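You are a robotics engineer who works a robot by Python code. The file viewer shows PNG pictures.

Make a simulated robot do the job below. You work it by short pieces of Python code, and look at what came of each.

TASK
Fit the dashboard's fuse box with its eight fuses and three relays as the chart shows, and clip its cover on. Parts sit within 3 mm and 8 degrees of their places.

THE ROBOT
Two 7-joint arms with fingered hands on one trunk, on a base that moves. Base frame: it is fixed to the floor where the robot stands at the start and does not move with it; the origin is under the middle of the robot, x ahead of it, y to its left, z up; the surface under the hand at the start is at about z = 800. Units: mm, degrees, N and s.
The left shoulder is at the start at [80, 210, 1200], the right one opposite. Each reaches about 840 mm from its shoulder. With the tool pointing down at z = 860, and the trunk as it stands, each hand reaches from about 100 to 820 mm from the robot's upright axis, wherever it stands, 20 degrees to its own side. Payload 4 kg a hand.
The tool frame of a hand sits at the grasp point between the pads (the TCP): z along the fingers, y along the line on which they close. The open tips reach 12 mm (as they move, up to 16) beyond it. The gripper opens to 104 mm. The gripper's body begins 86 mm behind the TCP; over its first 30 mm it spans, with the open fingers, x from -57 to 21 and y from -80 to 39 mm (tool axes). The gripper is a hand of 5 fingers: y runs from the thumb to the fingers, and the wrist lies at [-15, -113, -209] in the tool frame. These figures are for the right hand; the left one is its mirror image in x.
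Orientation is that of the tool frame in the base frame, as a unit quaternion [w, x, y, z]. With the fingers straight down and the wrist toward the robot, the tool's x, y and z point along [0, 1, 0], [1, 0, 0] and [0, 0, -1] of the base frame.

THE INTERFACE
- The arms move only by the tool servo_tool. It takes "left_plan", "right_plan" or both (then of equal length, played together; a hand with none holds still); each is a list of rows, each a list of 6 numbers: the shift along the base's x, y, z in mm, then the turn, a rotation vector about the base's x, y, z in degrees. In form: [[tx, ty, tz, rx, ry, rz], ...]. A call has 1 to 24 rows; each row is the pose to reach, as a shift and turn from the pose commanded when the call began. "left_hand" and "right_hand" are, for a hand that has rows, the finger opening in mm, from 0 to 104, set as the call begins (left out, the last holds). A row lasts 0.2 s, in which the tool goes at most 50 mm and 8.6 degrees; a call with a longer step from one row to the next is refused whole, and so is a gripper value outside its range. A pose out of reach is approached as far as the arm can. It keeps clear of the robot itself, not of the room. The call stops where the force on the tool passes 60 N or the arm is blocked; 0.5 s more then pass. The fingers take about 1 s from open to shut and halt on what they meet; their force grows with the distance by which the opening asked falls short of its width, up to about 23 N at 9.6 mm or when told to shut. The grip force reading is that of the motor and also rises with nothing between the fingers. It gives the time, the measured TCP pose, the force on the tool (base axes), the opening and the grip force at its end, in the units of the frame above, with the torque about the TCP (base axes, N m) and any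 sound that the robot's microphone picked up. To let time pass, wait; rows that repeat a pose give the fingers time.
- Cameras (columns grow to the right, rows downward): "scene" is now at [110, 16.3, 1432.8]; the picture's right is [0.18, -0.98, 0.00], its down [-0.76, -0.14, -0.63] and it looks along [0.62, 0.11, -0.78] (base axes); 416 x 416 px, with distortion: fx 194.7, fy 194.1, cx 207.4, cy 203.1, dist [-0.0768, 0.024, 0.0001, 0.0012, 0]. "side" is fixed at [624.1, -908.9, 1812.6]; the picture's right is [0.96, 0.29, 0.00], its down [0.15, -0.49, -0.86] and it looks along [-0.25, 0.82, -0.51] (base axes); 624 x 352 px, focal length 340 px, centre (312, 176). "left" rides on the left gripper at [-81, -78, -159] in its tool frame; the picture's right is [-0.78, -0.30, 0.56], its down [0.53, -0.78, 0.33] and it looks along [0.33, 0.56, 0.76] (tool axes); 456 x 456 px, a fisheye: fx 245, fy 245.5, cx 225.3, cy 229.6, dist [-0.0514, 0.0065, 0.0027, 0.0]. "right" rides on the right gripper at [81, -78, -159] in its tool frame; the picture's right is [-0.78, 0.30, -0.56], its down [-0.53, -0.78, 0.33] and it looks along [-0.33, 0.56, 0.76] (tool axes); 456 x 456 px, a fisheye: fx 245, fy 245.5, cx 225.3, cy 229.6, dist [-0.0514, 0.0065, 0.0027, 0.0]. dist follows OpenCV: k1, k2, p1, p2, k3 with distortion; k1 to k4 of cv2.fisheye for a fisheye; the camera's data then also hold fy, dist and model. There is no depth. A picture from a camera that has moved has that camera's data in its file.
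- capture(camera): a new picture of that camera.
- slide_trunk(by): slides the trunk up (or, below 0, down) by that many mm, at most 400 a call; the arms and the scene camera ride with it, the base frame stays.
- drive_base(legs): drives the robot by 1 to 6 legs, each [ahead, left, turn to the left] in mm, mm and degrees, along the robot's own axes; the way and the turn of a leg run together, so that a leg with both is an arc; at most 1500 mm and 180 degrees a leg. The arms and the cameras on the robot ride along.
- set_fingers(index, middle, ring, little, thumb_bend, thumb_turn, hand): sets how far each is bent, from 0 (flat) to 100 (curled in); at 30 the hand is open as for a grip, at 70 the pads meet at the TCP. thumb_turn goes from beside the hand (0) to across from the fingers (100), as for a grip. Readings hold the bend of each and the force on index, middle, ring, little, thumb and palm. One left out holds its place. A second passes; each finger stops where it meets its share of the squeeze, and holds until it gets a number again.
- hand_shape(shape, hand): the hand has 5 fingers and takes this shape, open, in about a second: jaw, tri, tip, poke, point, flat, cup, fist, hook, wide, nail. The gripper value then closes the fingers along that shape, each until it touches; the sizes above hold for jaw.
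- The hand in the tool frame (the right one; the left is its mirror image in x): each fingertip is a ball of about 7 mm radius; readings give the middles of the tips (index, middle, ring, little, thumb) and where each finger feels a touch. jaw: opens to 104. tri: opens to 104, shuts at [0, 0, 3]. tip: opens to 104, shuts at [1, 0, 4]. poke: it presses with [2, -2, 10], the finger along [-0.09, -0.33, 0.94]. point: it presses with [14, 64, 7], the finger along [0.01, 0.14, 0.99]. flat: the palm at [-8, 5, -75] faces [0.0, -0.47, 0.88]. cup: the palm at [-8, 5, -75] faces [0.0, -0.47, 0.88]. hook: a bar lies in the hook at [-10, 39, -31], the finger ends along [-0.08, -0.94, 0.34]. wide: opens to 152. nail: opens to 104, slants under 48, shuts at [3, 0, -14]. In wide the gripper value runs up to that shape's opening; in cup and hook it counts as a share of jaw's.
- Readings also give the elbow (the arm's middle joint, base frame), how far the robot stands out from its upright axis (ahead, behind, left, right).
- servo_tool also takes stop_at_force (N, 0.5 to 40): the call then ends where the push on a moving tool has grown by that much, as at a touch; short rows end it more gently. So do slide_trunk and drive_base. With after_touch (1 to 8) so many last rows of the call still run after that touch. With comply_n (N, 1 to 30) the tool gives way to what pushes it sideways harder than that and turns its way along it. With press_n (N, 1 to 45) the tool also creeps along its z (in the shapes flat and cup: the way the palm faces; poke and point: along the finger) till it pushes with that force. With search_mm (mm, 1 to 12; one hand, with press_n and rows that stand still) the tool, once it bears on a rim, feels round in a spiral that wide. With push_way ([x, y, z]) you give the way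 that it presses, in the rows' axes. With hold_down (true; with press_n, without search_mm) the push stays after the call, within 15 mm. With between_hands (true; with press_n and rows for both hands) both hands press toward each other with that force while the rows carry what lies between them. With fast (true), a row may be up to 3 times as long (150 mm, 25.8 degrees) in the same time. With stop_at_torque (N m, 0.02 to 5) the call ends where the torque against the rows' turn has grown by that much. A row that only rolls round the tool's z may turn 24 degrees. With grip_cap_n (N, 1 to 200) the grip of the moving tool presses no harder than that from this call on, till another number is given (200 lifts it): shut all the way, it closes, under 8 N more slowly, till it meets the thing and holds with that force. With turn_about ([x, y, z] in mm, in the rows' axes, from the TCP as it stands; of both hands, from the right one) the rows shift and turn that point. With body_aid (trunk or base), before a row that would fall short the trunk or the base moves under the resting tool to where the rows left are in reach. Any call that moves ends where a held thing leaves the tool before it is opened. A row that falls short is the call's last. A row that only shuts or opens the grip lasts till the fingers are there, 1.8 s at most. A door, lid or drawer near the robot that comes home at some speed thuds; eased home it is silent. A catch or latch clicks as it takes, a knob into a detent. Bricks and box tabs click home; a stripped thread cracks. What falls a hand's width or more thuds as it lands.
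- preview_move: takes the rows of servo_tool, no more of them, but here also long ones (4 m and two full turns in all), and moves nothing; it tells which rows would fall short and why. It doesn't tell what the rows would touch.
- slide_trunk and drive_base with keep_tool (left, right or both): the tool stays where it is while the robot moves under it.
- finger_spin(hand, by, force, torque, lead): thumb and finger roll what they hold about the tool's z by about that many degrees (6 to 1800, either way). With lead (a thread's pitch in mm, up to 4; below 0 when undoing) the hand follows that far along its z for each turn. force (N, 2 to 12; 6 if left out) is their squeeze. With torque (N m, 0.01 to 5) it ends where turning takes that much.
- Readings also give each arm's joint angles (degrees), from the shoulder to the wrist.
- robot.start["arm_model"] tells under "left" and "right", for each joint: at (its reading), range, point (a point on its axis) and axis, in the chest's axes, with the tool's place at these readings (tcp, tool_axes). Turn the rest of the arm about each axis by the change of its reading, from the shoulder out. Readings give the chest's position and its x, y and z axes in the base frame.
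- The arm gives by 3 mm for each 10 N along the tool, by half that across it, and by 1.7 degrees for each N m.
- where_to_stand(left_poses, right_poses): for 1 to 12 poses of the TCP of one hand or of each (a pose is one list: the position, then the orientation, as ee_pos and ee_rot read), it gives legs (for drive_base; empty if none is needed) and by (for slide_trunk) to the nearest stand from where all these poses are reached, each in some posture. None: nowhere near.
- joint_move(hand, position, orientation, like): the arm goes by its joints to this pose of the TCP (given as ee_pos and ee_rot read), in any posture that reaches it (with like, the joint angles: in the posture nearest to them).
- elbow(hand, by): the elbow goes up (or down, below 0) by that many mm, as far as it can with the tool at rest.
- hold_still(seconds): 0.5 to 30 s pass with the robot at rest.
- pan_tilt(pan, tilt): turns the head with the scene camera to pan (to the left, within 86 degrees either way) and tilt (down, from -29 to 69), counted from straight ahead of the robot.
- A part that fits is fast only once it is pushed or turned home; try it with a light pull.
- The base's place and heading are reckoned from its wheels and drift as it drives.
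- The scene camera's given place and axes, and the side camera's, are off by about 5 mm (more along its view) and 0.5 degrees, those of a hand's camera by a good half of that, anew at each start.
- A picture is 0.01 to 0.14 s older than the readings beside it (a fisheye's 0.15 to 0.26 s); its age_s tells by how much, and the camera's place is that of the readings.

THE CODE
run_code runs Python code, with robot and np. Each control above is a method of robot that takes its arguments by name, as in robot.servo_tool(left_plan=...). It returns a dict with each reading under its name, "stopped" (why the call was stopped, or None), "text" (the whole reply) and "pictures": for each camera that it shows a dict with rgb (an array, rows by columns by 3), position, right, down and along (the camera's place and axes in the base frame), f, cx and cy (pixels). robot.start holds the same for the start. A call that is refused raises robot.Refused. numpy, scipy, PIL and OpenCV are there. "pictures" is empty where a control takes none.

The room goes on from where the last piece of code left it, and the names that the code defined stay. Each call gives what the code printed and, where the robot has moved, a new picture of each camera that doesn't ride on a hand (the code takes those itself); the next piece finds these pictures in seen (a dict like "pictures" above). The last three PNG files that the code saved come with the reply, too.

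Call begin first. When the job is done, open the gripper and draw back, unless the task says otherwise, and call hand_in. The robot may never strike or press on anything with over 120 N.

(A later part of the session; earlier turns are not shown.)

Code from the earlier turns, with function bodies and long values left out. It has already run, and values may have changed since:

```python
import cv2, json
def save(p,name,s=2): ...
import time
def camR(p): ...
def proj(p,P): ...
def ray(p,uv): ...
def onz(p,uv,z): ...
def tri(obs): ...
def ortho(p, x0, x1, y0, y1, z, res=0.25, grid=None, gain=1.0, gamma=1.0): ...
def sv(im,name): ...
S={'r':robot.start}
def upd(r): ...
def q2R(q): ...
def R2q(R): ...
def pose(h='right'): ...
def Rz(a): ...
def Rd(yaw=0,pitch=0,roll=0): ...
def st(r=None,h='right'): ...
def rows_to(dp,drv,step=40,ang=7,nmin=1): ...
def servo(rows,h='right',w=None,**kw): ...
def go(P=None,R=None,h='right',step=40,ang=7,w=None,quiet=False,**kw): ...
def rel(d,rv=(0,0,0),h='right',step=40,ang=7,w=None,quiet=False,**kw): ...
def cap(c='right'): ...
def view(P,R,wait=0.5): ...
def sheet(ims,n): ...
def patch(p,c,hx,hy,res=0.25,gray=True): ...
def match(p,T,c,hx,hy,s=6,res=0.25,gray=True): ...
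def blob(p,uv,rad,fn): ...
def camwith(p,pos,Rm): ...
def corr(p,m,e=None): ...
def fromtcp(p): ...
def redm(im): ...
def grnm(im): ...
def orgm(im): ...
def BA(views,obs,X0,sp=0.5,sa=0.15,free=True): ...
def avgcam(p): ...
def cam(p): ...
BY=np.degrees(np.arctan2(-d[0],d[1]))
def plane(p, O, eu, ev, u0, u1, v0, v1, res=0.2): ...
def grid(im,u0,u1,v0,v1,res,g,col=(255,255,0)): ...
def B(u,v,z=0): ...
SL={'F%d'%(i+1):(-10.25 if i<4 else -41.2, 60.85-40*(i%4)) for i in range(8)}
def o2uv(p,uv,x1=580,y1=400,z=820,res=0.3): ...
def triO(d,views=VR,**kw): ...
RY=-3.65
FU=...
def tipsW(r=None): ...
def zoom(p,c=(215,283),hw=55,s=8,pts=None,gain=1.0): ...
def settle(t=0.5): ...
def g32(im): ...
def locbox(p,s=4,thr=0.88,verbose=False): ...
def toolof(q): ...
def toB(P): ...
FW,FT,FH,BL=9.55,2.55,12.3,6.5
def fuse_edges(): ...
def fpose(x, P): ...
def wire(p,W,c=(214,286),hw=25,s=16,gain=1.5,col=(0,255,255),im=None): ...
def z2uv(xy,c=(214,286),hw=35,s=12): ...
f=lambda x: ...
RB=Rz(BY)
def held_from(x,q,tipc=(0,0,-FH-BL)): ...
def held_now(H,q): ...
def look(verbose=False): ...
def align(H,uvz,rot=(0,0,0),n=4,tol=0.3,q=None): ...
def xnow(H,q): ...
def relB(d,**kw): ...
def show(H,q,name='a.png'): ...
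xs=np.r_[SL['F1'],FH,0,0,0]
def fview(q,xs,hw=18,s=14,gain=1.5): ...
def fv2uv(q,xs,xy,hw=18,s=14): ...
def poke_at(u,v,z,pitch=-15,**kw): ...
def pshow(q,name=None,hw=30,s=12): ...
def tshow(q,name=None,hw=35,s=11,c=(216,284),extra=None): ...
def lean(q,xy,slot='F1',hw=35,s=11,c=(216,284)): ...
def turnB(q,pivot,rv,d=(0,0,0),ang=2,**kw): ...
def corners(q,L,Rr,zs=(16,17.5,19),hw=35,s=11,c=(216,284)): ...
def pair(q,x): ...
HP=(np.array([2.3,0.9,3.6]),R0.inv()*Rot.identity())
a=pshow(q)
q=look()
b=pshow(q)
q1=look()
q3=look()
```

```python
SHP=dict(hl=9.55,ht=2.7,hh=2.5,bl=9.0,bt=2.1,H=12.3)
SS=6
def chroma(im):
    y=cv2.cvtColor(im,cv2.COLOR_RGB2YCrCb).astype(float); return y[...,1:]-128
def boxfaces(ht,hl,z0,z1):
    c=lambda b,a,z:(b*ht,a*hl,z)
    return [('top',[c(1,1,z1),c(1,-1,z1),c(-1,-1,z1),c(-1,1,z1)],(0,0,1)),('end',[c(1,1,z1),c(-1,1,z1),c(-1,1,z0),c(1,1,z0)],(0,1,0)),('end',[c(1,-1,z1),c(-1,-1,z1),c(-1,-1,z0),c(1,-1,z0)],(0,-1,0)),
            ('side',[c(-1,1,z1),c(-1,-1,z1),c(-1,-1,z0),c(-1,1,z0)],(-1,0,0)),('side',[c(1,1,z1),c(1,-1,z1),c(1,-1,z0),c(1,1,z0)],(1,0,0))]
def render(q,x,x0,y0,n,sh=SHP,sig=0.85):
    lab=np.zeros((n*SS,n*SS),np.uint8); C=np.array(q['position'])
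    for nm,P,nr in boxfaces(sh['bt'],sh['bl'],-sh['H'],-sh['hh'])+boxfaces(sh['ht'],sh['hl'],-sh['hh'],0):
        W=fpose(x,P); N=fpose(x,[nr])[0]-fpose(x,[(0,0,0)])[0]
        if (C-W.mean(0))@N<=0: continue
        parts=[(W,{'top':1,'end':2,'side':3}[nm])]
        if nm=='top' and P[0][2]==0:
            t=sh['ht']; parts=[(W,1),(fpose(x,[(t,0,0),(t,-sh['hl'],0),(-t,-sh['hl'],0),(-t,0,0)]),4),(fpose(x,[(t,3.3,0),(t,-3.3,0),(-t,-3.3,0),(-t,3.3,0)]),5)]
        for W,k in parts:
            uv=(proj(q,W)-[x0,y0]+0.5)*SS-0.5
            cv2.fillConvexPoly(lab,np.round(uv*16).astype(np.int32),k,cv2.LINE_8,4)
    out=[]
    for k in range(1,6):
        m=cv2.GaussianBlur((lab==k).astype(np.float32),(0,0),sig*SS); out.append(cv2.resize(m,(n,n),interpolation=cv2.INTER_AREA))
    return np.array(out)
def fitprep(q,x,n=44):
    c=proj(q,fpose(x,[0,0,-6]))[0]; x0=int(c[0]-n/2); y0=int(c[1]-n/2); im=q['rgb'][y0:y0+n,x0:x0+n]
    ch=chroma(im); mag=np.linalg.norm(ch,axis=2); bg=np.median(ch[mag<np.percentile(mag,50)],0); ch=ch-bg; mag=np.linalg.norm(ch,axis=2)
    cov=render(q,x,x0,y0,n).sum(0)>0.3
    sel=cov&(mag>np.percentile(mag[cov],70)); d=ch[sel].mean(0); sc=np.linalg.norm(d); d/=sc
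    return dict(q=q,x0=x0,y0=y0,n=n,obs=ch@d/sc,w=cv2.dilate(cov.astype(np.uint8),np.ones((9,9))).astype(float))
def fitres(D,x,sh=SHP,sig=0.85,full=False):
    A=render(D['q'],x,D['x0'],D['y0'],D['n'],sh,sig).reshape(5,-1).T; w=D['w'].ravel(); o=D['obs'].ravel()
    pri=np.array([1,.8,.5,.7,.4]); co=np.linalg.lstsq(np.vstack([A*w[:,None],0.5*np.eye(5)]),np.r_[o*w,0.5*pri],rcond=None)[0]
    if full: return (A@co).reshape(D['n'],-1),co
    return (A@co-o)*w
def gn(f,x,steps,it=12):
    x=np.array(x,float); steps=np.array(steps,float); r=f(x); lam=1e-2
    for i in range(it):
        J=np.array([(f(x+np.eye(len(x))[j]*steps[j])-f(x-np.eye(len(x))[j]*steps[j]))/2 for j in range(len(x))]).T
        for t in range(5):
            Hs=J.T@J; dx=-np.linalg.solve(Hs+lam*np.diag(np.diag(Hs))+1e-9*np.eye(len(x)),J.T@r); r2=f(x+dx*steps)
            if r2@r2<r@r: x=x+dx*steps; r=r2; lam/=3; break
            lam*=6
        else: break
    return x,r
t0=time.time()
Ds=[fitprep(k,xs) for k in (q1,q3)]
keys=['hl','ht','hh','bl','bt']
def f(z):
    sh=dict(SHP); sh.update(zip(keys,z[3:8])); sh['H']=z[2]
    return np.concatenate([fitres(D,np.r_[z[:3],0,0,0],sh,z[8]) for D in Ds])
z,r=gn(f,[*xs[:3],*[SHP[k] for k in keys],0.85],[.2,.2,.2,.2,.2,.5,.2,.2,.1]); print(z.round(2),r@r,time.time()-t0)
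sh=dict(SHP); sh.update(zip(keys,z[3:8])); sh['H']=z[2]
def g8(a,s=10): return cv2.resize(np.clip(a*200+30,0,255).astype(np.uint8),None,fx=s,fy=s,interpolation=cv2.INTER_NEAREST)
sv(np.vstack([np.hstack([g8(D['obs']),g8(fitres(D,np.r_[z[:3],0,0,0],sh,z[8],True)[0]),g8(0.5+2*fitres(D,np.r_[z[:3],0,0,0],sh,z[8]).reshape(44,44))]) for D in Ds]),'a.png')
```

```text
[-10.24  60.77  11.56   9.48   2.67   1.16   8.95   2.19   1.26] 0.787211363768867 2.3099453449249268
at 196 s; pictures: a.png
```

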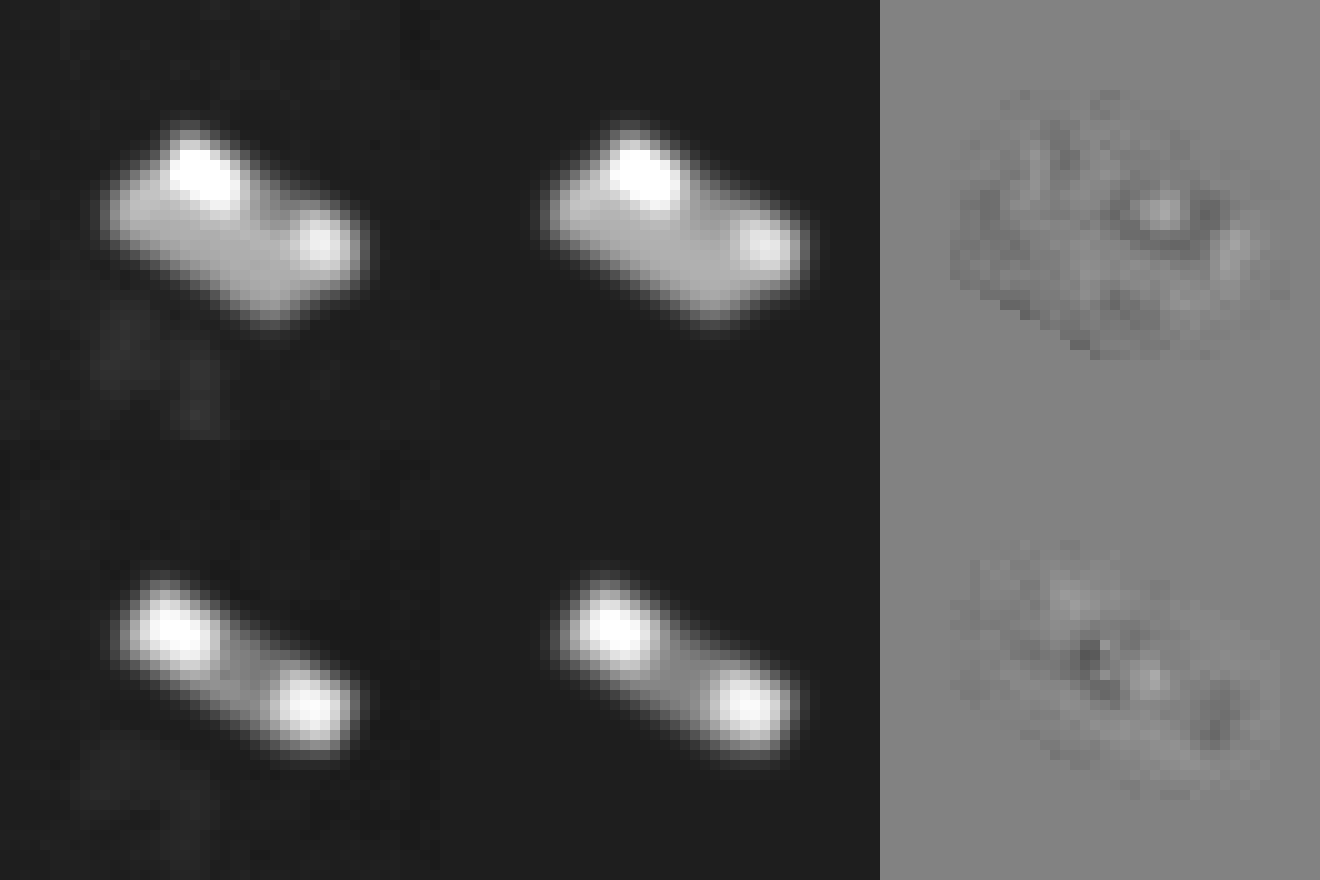

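```python
SHP.update(hl=9.48,ht=2.67,hh=1.4,bl=8.95,bt=2.19,H=11.8); SIG=1.25; FH=12.0; FE=fuse_edges()
THUMB=np.array([z2uv(t,(216,284),25,16) for t in [(285,420),(272,350),(280,290),(305,240),(345,205),(400,188),(450,190),(500,203),(560,228),(620,245),(680,255),(800,290),(800,600),(350,600)]])
def render(q,x,x0,y0,n,sh=SHP,sig=1.25,occ=None):
    lab=np.zeros((n*SS,n*SS),np.uint8); C=np.array(q['position'])
    for nm,P,nr in boxfaces(sh['bt'],sh['bl'],-sh['H'],-sh['hh'])+boxfaces(sh['ht'],sh['hl'],-sh['hh'],0):
        W=fpose(x,P); N=fpose(x,[nr])[0]-fpose(x,[(0,0,0)])[0]
        if (C-W.mean(0))@N<=0: continue
        parts=[(W,{'top':1,'end':2,'side':3}[nm])]
        if nm=='top' and P[0][2]==0:
            t=sh['ht']; parts=[(W,1),(fpose(x,[(t,0,0),(t,-sh['hl'],0),(-t,-sh['hl'],0),(-t,0,0)]),4),(fpose(x,[(t,3.3,0),(t,-3.3,0),(-t,-3.3,0),(-t,3.3,0)]),5)]
        for W,k in parts:
            uv=(proj(q,W)-[x0,y0]+0.5)*SS-0.5
            cv2.fillConvexPoly(lab,np.round(uv*16).astype(np.int32),k,cv2.LINE_8,4)
    if occ is not None:
        uv=(THUMB+occ-[x0,y0]+0.5)*SS-0.5; cv2.fillPoly(lab,[np.round(uv*16).astype(np.int32)],0,cv2.LINE_8,4)
    return np.array([cv2.resize(cv2.GaussianBlur((lab==k).astype(np.float32),(0,0),sig*SS),(n,n),interpolation=cv2.INTER_AREA) for k in range(1,6)])
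def fitres(D,x,occ=None,full=False):
    A=render(D['q'],x,D['x0'],D['y0'],D['n'],SHP,SIG,occ).reshape(5,-1).T; w=D['w'].ravel(); o=D['obs'].ravel()
    pri=np.array([1.1,.85,.55,.7,.5]); co=np.linalg.lstsq(np.vstack([A*w[:,None],0.7*np.eye(5)]),np.r_[o*w,0.7*pri],rcond=None)[0]
    if full: return (A@co).reshape(D['n'],-1),co
    return np.r_[(A@co-o)*w,0.7*(co-pri)]
def fitfuse(qs,x0,sig,occ=None,dbg=None):
    qs=qs if isinstance(qs,list) else [qs]
    x0=np.array(x0,float); sig=np.array(sig,float); free=np.where(sig>0)[0]; Ds=[fitprep(k,x0) for k in qs]
    def un(z):
        x=x0.copy(); x[free]=z[:len(free)]; return x,(None if occ is None else z[len(free):])
    def f(z):
        x,o=un(z); return np.concatenate([fitres(D,x,o)/0.15 for D in Ds]+[(x-x0)[free]/sig[free]]+([] if occ is None else [(o-np.array(occ))/2]))
    z,r=gn(f,np.r_[x0[free],[] if occ is None else occ],np.r_[np.array([.2,.2,.2,1.2,1.2,1.2])[free],[] if occ is None else [.3,.3]],it=15)
    x,o=un(z); print(' fit',x.round(2),'occ',None if o is None else o.round(1),'cost',round(r@r,1))
    if dbg is not None:
        for D in Ds: dbg.append(np.hstack([g8(D['obs'],8),g8(fitres(D,x,o,True)[0],8)]))
    return x
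def wpair(q,x,c=(216,284),hw=22,s=14): return np.hstack([zoom(q,c,hw,s,gain=1.4),wire(q,fpose(x,FE),c,hw,s,gain=1.4)])
def look0(): settle(); return cam(cap())
GP,GY=-7,-3.5
GOFF=np.array([-2.2,0.0,1.0])     # TCP relative to the fuse's top centre, box axes
def approach(name):
    if S['r']['right_shape']!='tip': upd(robot.hand_shape(shape='tip',hand='right'))
    P,_=pose(); 
    if P[2]<880: go([P[0],P[1],885],quiet=True)
    top=np.array([*FU[name],827.0]); Rg=Rd(RY+GY,GP)
    go(top+RB.apply(GOFF)+[0,0,58],Rg,w=16,quiet=True,grip_cap_n=200)
    go(top+RB.apply(GOFF)+[0,0,16],Rg,step=20,quiet=True)
    x=np.r_[toB(top),0,0,0]
    for i in range(5):
        q=look0(); T,Rt=toolof(q)
        x=fitfuse(q,x,[2,2,0,0,0,0],occ=[-5,11]) ; e=x[:3]+GOFF-toB(T); print('  err',e.round(2),'w',S['r']['right_gripper_width'])
        if abs(e[2])<0.9 and abs(e[0])<0.55 and abs(e[1])<0.7: break
        if i<4:
            r=relB(e,step=3,quiet=True,stop_at_force=4)
    return q,x
q,xr=approach('30'); st(); sv(wpair(q,xr,hw=28,s=12),'a.png')
```

```text
fit [ -98.29 -187.93   -4.56    0.      0.      0.  ] occ [-3.4 10.1] cost 145.8
  err [  1.83   0.61 -15.75] w 17.4
 fit [ -98.39 -188.42   -4.56    0.      0.      0.  ] occ [-5. 11.] cost 144.3
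  err [ 1.03 -0.56 -1.77] w 17.4
 fit [ -98.84 -187.76   -4.56    0.      0.      0.  ] occ [-5. 11.] cost 189.9
  err [ 0.14  0.11 -0.11] w 17.3
t 203.4 pos [551.5 312.2 827.2] ypr [-6.9 -7.1  0.3] F [-0.1, 0.1, 2.6] w 17.3 ff 0.1 stop None
at 203 s; pictures: scene, side, a.png
```

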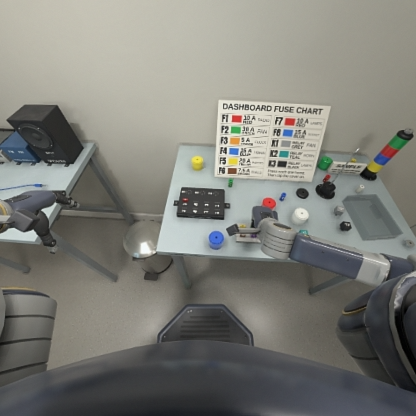

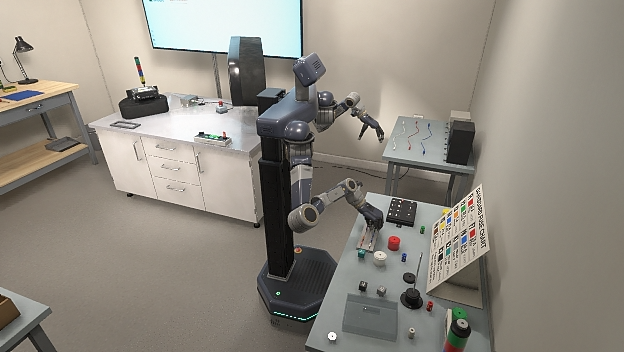

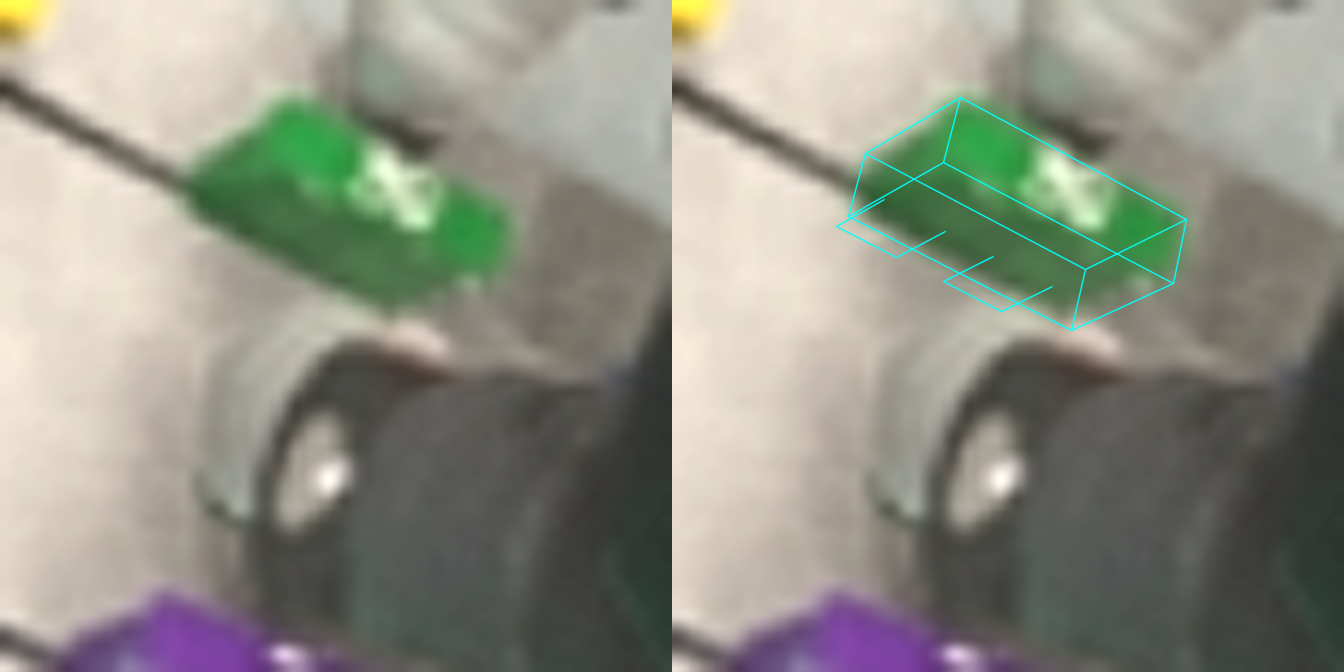

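```python
def close_(cap=19):
    r=servo([[0]*6]*4,w=0,grip_cap_n=cap); q=look0(); r=S['r']
    print('closed w',r['right_gripper_width'],'ff',r['right_finger_force'],np.array(r['right_finger forces'])[[0,4]],'F',r['right_mean force'],np.array(r['right_fingertips'])[[0,4]].tolist()); return q
relB([0,0,0.7],quiet=True)
q=close_(); T,Rt=toolof(q); print(toB(T))
dbg=[]; x=fitfuse(q,xr+[0,0,0.5,0,0,0],[2,0.8,0.7,2,6,5],occ=[0,0],dbg=dbg)
sv(wpair(q,x),'a.png'); sv(dbg[0],'b.png')
```

```text
closed w 0.5 ff 18.4 [19.7 19.3] F [0.37, 0.05, 0.02] [[0.2, 7.7, 4.0], [0.2, -5.3, 1.7]]
[-100.99087432 -187.86321081   -3.93153322]
 fit [ -97.54 -189.1    -4.01   -1.84    0.41    3.95] occ [2.1 0.1] cost 199.4
at 206 s; pictures: scene, side, a.png, b.png
```

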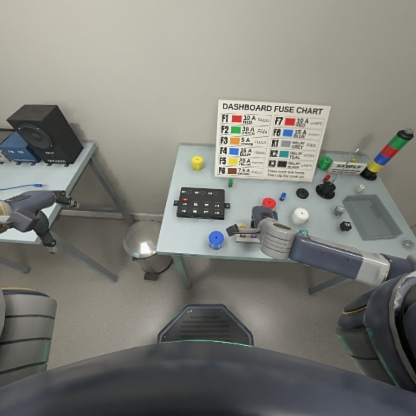

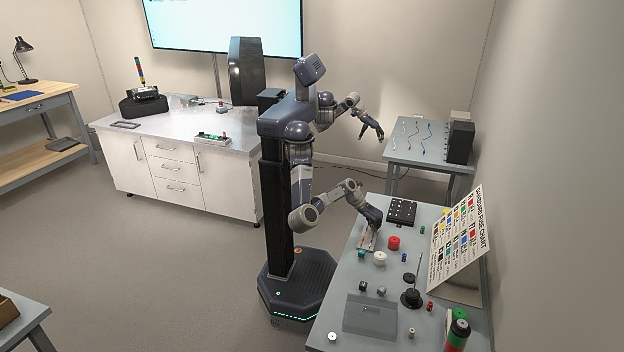

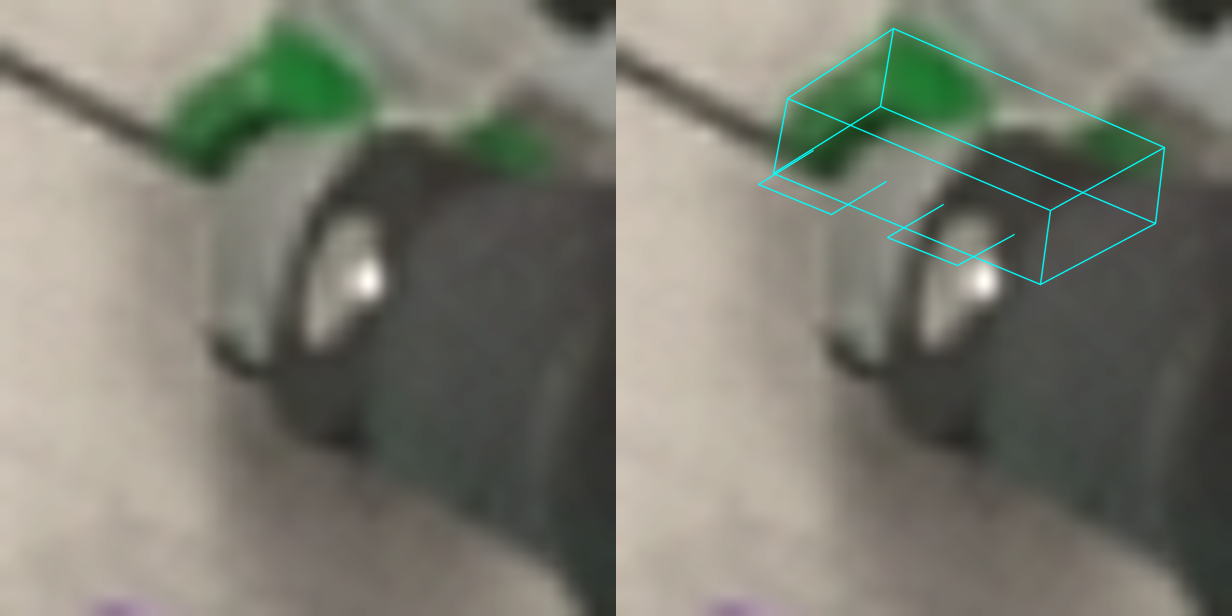

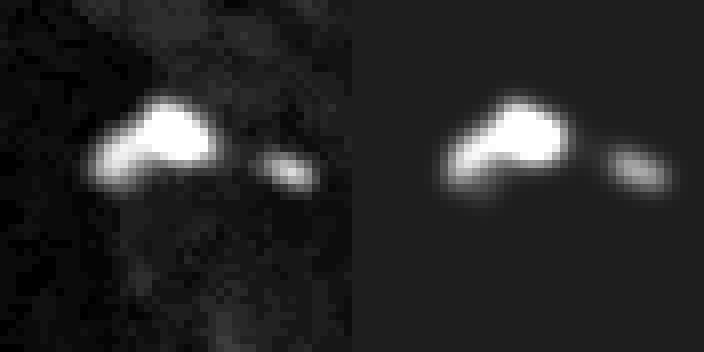

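```python
def fitfuse(qs,x0,sig,occ=None,dbg=None,extra=None):
    qs=qs if isinstance(qs,list) else [qs]
    x0=np.array(x0,float); sig=np.array(sig,float); free=np.where(sig>0)[0]; Ds=[fitprep(k,x0) for k in qs]
    def un(z):
        x=x0.copy(); x[free]=z[:len(free)]; return x,(None if occ is None else z[len(free):])
    def f(z):
        x,o=un(z); return np.concatenate([fitres(D,x,o)/0.2 for D in Ds]+[(x-x0)[free]/sig[free]]+([] if occ is None else [(o-np.array(occ))/2])+([] if extra is None else [np.atleast_1d(extra(x))]))
    z,r=gn(f,np.r_[x0[free],[] if occ is None else occ],np.r_[np.array([.2,.2,.2,1.2,1.2,1.2])[free],[] if occ is None else [.3,.3]],it=20)
    x,o=un(z); print(' fit',x.round(2),'tip',tipof(x).round(2),'occ',None if o is None else o.round(1),'cost',round(r@r,1))
    if dbg is not None:
        for D in Ds: dbg.append(np.hstack([g8(D['obs'],8),g8(fitres(D,x,o,True)[0],8)]))
    return x
def tipof(x): return toB(fpose(x,[(0,0,-FH-BL)])[0])
def fit_grasp(q,xr):
    return fitfuse(q,xr+[0,0,1.5,0,0,0],[2,0.7,0.8,2,6,5],occ=[1,0],extra=lambda x:(tipof(x)[0]-xr[0])/0.5)
x=fit_grasp(q,xr); H=held_from(x,q,(0,0,-FH-BL)); print(H[0])
def carry(slot,H):
    relB([0,0,9],step=3,quiet=True); relB([0,0,50],step=20,quiet=True)
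    Rn=RB*H[1].inv()
    go(B(*SL[slot],42)-Rn.apply(H[0]),Rn,quiet=True); go(B(*SL[slot],9)-Rn.apply(H[0]),Rn,step=20,quiet=True)
    q=look(); x0=xnow(H,q); print(' exp',x0.round(2))
    x=fitfuse(q,x0,[1.5,0.7,0.3,2,5,4],occ=[1,0]); H=held_from(x,q,(0,0,-FH-BL)); print(' H',H[0].round(2))
    return q,x,H
q,x,H=carry('F2',H); sv(wpair(q,x),'a.png'); st()
```

```text
fit [-9.8550e+01 -1.8837e+02 -2.6600e+00 -1.9100e+00  1.2000e-01  3.2600e+00] tip [ -98.57 -188.99  -21.15] occ [2.2 0.1] cost 111.6
[-1.04919594  0.30277576 17.39249288]
 exp [-9.25 19.66 27.87  0.27 -0.23 -0.13]
 fit [-9.11 20.38 27.81  1.68 -1.73  1.39] tip [-8.55 20.92  9.33] occ [ 0.9 -0.1] cost 59.5
 H [ 0.19  0.77 17.55]
t 212.4 pos [653.3 513.4 857.8] ypr [-10.6  -7.4   2.4] F [0.4, -0.6, -0.1] w 0.1 ff 18.9 stop None
at 212 s; pictures: scene, side, a.png
```

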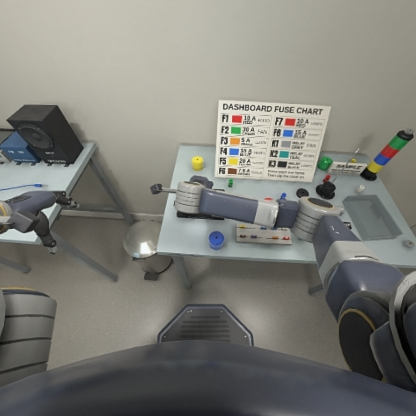

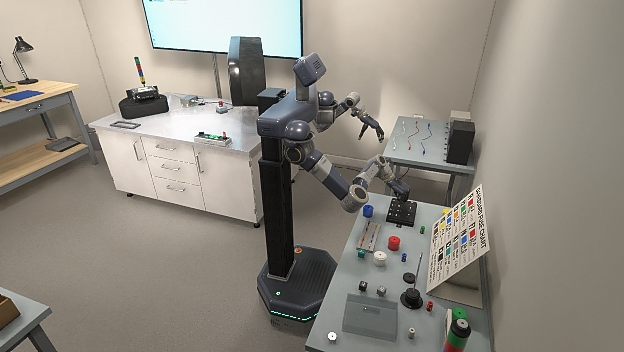

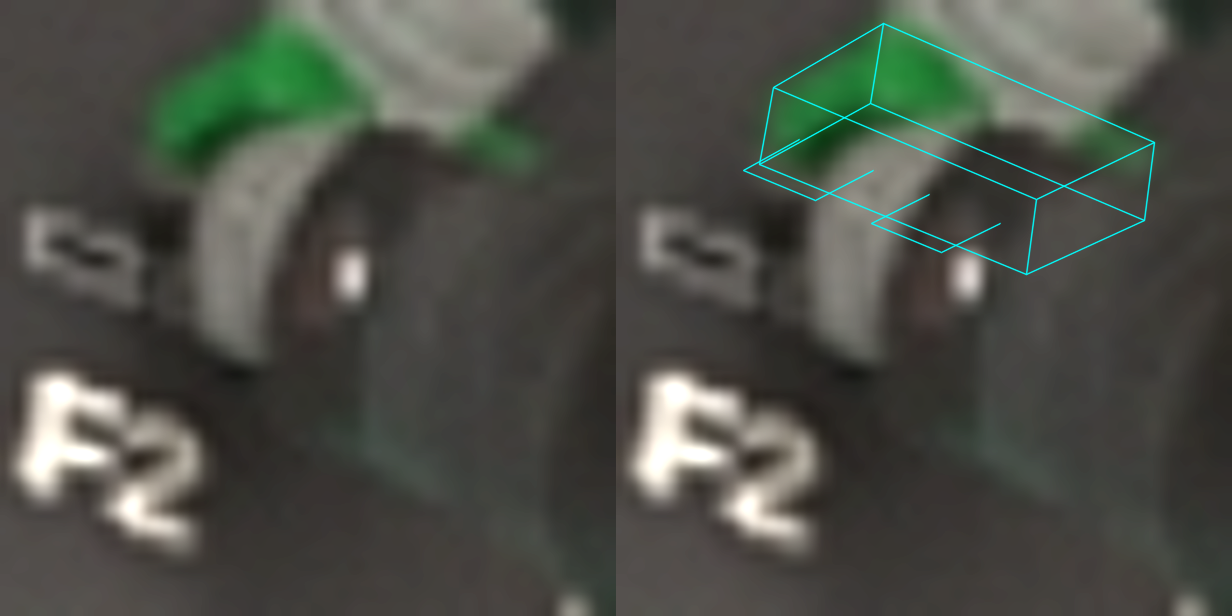

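```python
def refit(q,H,sig=(1.5,0.7,0.3,1.5,4,3)):
    x=fitfuse(q,xnow(H,q),sig,occ=[1,0]); return x,held_from(x,q,(0,0,-FH-BL))
def enter(slot,H,q):
    q=align(H,(*SL[slot],3),q=q,n=1); x,H=refit(q,H)
    q=align(H,(*SL[slot],1.2),q=q,n=4,tol=0.35)
    pb,_=held_now(H,q)
    r=relB([(SL[slot][0]-pb[0])*0.7,(SL[slot][1]-pb[1])*0.7,-3.0-pb[2]],step=0.5,stop_at_force=3,quiet=True)
    q=look(); pb,rb=held_now(H,q); print('in? tip',pb.round(2),rb.round(1),'F',S['r']['right_mean force'],np.array(S['r']['right_finger forces'])[[0,4]])
    x=fitfuse(q,xnow(H,q),(1.5,0.5,1,1.5,4,3),occ=[1,0])
    return q,x,H
q,x,H=enter('F2',H,q); sv(wpair(q,x),'a.png')
```

```text
tip [-8.55 20.92  9.33] rot [ 1.7 -1.7  1.4] n 9 F [0.19, -0.4, 0.11]
 tip [-9.92 20.97  2.59] rot [-0.   0.2  0.5] n 8 F [0.14, -0.18, -0.29]
 fit [-9.9  21.03 21.1  -0.17 -1.34  0.4 ] tip [-9.47 20.98  2.6 ] occ [ 0.4 -0.2] cost 51.6
 tip [-9.47 20.98  2.6 ] rot [-0.2 -1.3  0.4] n 8 F [0.14, -0.18, -0.29]
 tip [-9.94 21.56  1.49] rot [-0.2  0.1 -0.3] n 7 F [0.46, 0.3, 0.05]
 tip [-11.12  20.07   0.92] rot [-0.2  0.  -0.3] n 7 F [0.21, -0.16, -0.07]
 tip [-9.62 20.61  1.61] rot [-0.2  0.  -0.3] n 8 F [-0.43, 0.07, -0.02]
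 tip [-10.04  21.56   1.08] rot [-0.2  0.  -0.3] n 7 F [-0.08, 0.47, -0.24]
t 220.6 pos [652.2 514.5 847.1] ypr [-12.   -4.3   0.2] F [1.6, 0.5, 0.3] w 0.0 ff 19.1 stop stopped in row 7 (right hand): the force on the tool changed by as much as was asked; the commanded pose now lies on the row's line, as far along as the tool got ["right joints allow a turn about the tool's z of: [100.0, -170.0]", "stopped in row 7 (right hand): the force on the tool changed by as much as was asked; the commanded pose now lies on the row's line, as far along as the tool got"]
in? tip [-9.95 21.07 -1.07] [-0.2 -0.  -0.3] F [1.82, -0.29, 0.34] [19.  17.5]
 fit [-10.12  20.53  18.64   0.57  -1.19   1.83] tip [-9.74 20.72  0.14] occ [ 2.1 -0.2] cost 40.9
at 221 s; pictures: scene, side, a.png
```

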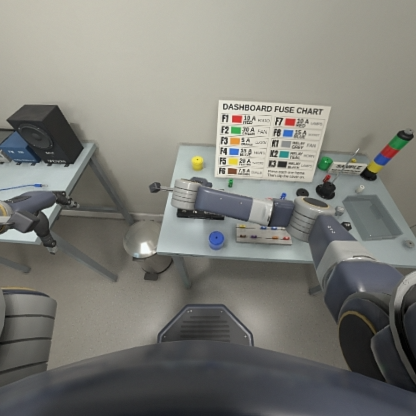

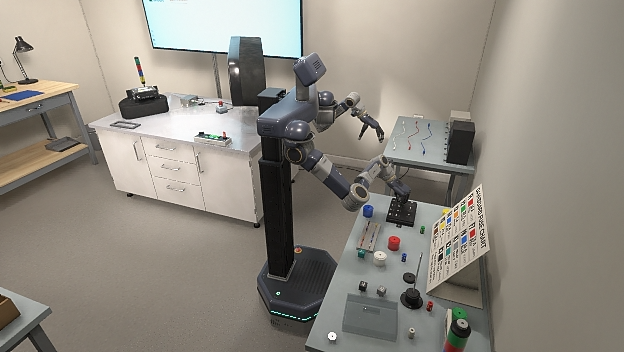

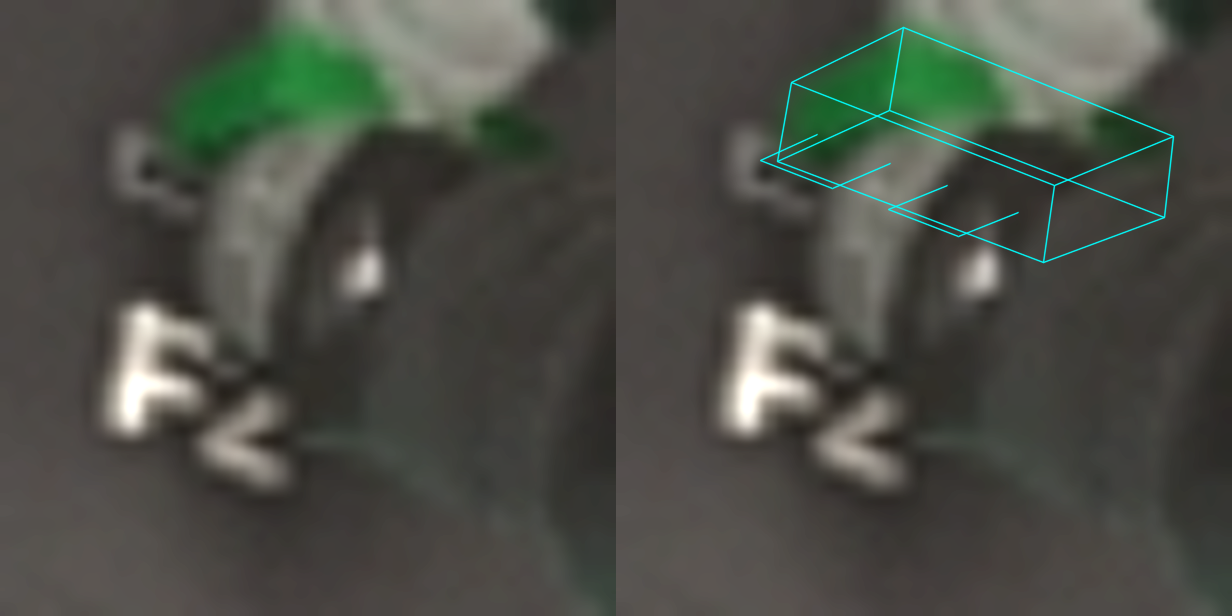

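```python
def push(d,f,H,xprev=None):
    r=relB(d,step=0.5,stop_at_force=f,quiet=True); snd=[l for l in r['text'].split('\n') if 'heard' in l]
    q=look(); pb,rb=held_now(H,q); print('tip(rigid)',pb.round(2),'TCP',toB(toolof(q)[0]).round(1),'F',S['r']['right_mean force'],np.array(S['r']['right_finger forces'])[[0,4]],snd)
    x0=xnow(H,q); x0[2]+=0.25*S['r']['right_mean force'][2]
    x=fitfuse(q,x0,(1.5,0.4,1.5,1.5,4,3),occ=[1,0])
    return q,x
q,x=push([0.7,0,-4],5,H); sv(wpair(q,x),'a.png')
```

```text
tip(rigid) [-9.68 21.62 -3.37] TCP [-12.3  21.6  14.1] F [1.08, -0.51, 4.07] [19.2 18.2] []
 fit [-10.08  21.52  17.35  -0.71   0.26   1.62] tip [-10.16  21.29  -1.14] occ [ 1.  -0.4] cost 40.0
at 224 s; pictures: scene, side, a.png
```

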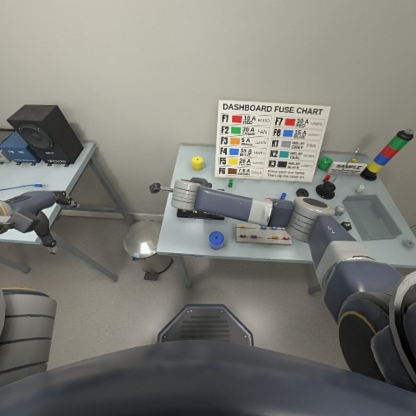

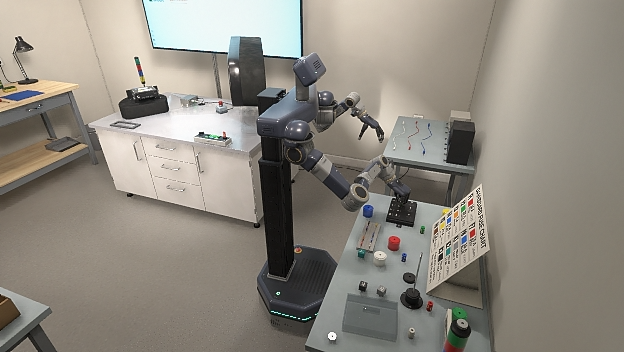

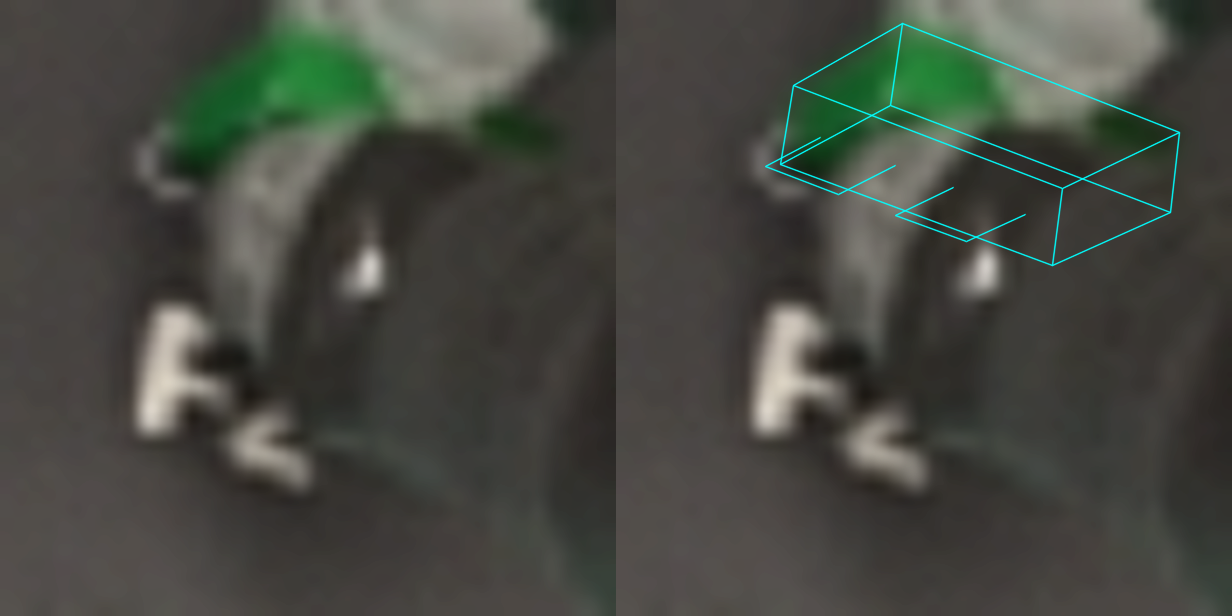

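```python
q,x=push([0.2,-0.6,-5.5],10,H); sv(wpair(q,x),'a.png')
```

```text
tip(rigid) [-8.83 21.2  -5.5 ] TCP [-11.5  21.2  11.9] F [-0.53, -1.79, 11.44] [18.7 20.3] []
 fit [-9.01 21.25 16.22  0.81  3.56  2.15] tip [-10.17  21.49  -2.24] occ [ 0.9 -0.9] cost 35.9
at 227 s; pictures: scene, side, a.png
```

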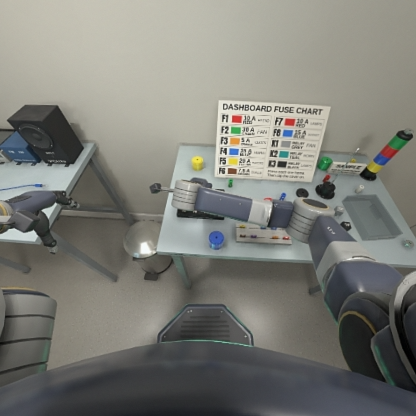

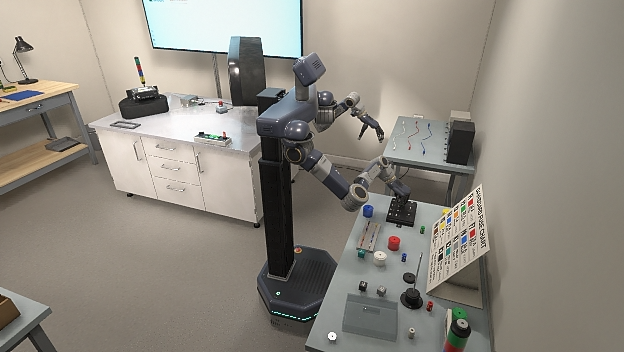

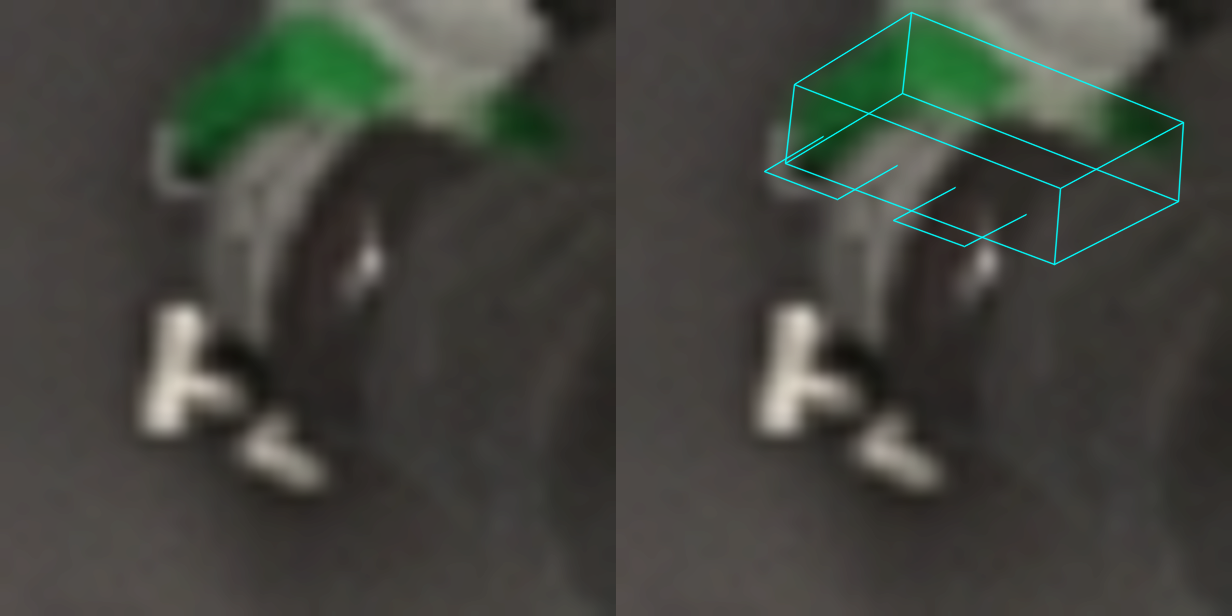

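```python
q,x=push([-0.9,-0.4,-3.5],6,H); sv(wpair(q,x),'a.png')
def release(slot):
    F=S['r']['right_mean force'][2]
    relB([0,0,max(F*0.42,1)],step=2,quiet=True); print('F after unloading',S['r']['right_force'])
    r=servo([[0]*6]*4,w=16); relB([0,0,1.5],quiet=True); q1=look()
    relB([0,0,22],step=8,quiet=True)
    return q1
def measure(slot,q1=None,z0=14.5,name='b.png'):
    u,v=SL[slot]; qs=[] if q1 is None else [q1]
    go(B(u+35,v-45,50),Rd(BY),quiet=True); qs.append(look())
    x=fitfuse(qs,np.r_[u,v,z0,0,0,0],(3,2,4,3,8,4)); 
    ims=[]
    for k in qs:
        c=proj(k,fpose(x,[0,0,-6]))[0]; ims.append(wpair(k,x,c=c,hw=18,s=10))
    sv(np.hstack(ims),name); return x
q1=release('F2'); xm=measure('F2',q1)
```

```text
tip(rigid) [-9.12 21.25 -6.63] TCP [-11.8  21.2  10.8] F [0.24, -1.04, 13.71] [20.5 23. ] []
 fit [-9.55 21.4  14.83 -1.12  2.05  1.85] tip [-10.2   21.03  -3.65] occ [ 2.2 -0.4] cost 39.3
F after unloading [2.7, 0.3, 3.2]
 fit [-10.47  21.19  15.11  -0.19  -2.05   0.36] tip [-9.81 21.13 -3.38] occ None cost 51.4
at 236 s; pictures: scene, side, a.png, b.png
```

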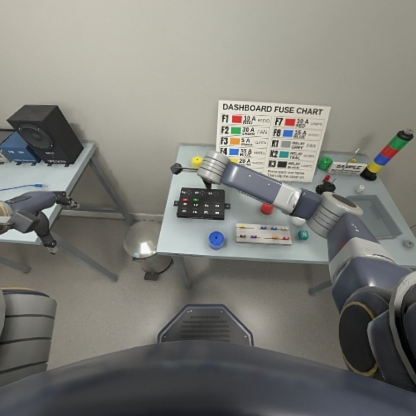

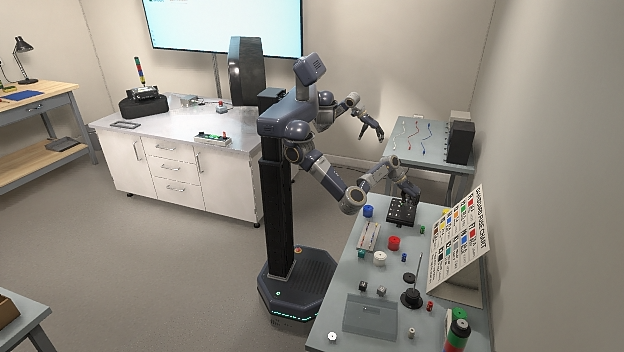

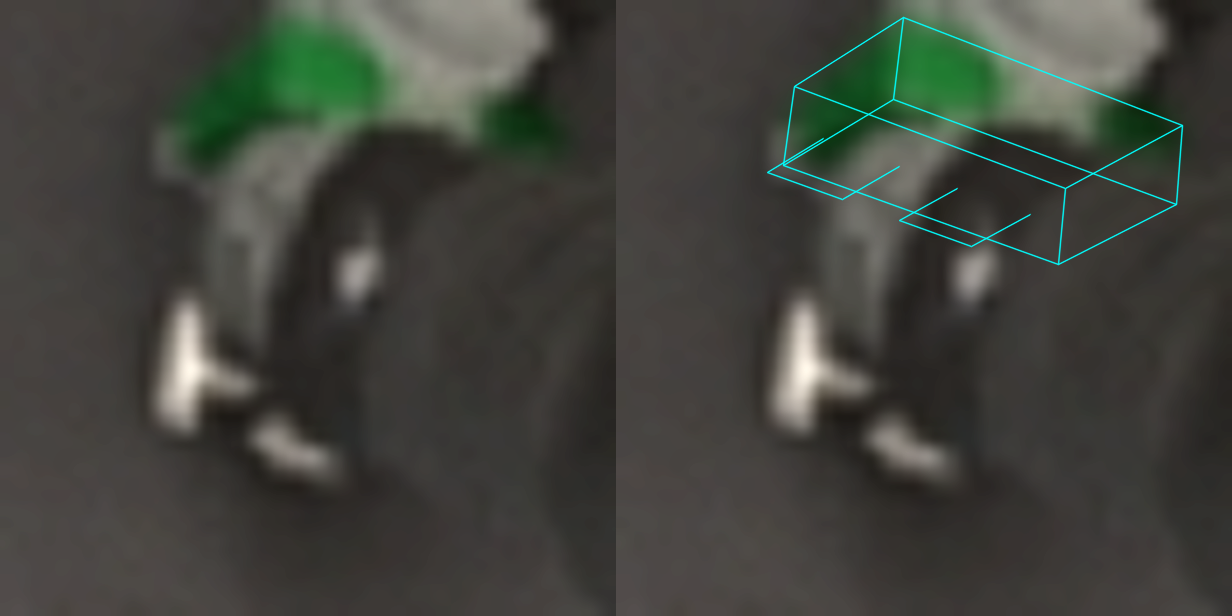

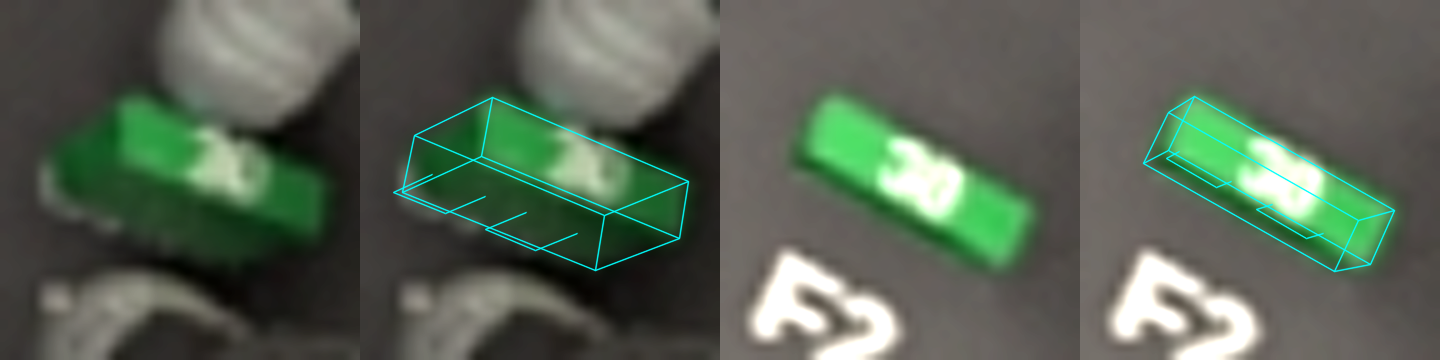

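```python
def heard(r): return [l for l in r['text'].split('\n') if 'heard' in l]
def pokehome(slot,xm):
    if S['r']['right_shape']!='poke': upd(robot.hand_shape(shape='poke',hand='right')); settle(1.0)
    u=xm[0]+0.5; v=(xm[1]+SL[slot][1])/2
    q=poke_at(u,v,32,n=1,tol=0.5); q=poke_at(u,v,xm[2]+7.5,q=q,n=5,tol=0.5)
    pb,_=held_now(HP,q)
    r=relB([(u-pb[0])*0.6,(v-pb[1])*0.6,-6],step=0.7,stop_at_force=3,quiet=True); q=look(); a=pshow(q,hw=26,s=10); pb,_=held_now(HP,q)
    if abs(pb[0]-u)>1.3 or abs(pb[1]-v)>2: print('off centre'); sv(a,'a.png'); return False
    ims=[a]; snapped=False
    for k in range(3):
        du=np.clip(u+0.8+0.5*k-pb[0],-1,1.3); dv=np.clip(v-pb[1],-1,1)*0.7
        r=relB([du,dv,-4.5],step=0.5,stop_at_force=9,quiet=True); snd=heard(r)
        r2=settle(); snd+=heard(r2); q=locbox(cam(cap())); ims.append(pshow(q,hw=26,s=10)); pb,_=held_now(HP,q); print(snd)
        if snd: snapped=True; break
        if S['r']['right_mean force'][2]<3 or S['r']['right_mean force'][2]>20: break
    sv(np.hstack(ims[-3:]),'a.png')
    if snapped:
        relB([0,0,7],step=2.5,quiet=True); relB([0,0,18],step=8,quiet=True); q1=look(); measure(slot,q1,z0=12)
    return snapped
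print(pokehome('F2',xm))
```

```text
tip [ 25.24 -23.46  46.36] rot [0.1 0.1 0. ] n 11 F [-0.05, 0.19, -0.13]
 tip [-9.87 21.9  32.96] rot [  0.2 -14.9  -0. ] n 8 F [-0.7, 0.36, 0.18]
 tip [-9.87 21.9  32.96] rot [  0.2 -14.9  -0. ] n 8 F [-0.7, 0.36, 0.18]
 tip [-9.96 20.49 21.73] rot [  0.2 -14.9   0. ] n 8 F [-0.23, -0.07, 0.43]
t 244.2 pos [653.7 511.3 855.1] ypr [ -3.9 -14.9   0.3] F [-0.1, -1.4, 1.9] w 0.1 ff 0.1 stop stopped in row 8 (right hand): the force on the tool changed by as much as was asked; the commanded pose now lies on the row's line, as far along as the tool got ["right joints allow a turn about the tool's z of: [110.0, -70.0]", "stopped in row 8 (right hand): the force on the tool changed by as much as was asked; the commanded pose now lies on the row's line, as far along as the tool got"]
ball [-9.7  20.43 19.53] F [-0.05, 0.0, 1.76] 1.8 [1.3, 0.4, 2.1]
ball [-8.02 20.99 18.26] F [-0.16, -1.52, 7.03] 7.1 [1.3, 0.4, 2.1]
[]
ball [-8.46 21.13 15.07] F [0.21, -0.34, 9.08] 9.0 [1.3, 0.4, 2.1]
['heard: snap']
 fit [-10.31  21.26  11.86  -1.39  -2.68  -0.09] tip [-9.44 20.81 -6.62] occ None cost 41.3
True
at 254 s; pictures: scene, side, a.png, b.png
```

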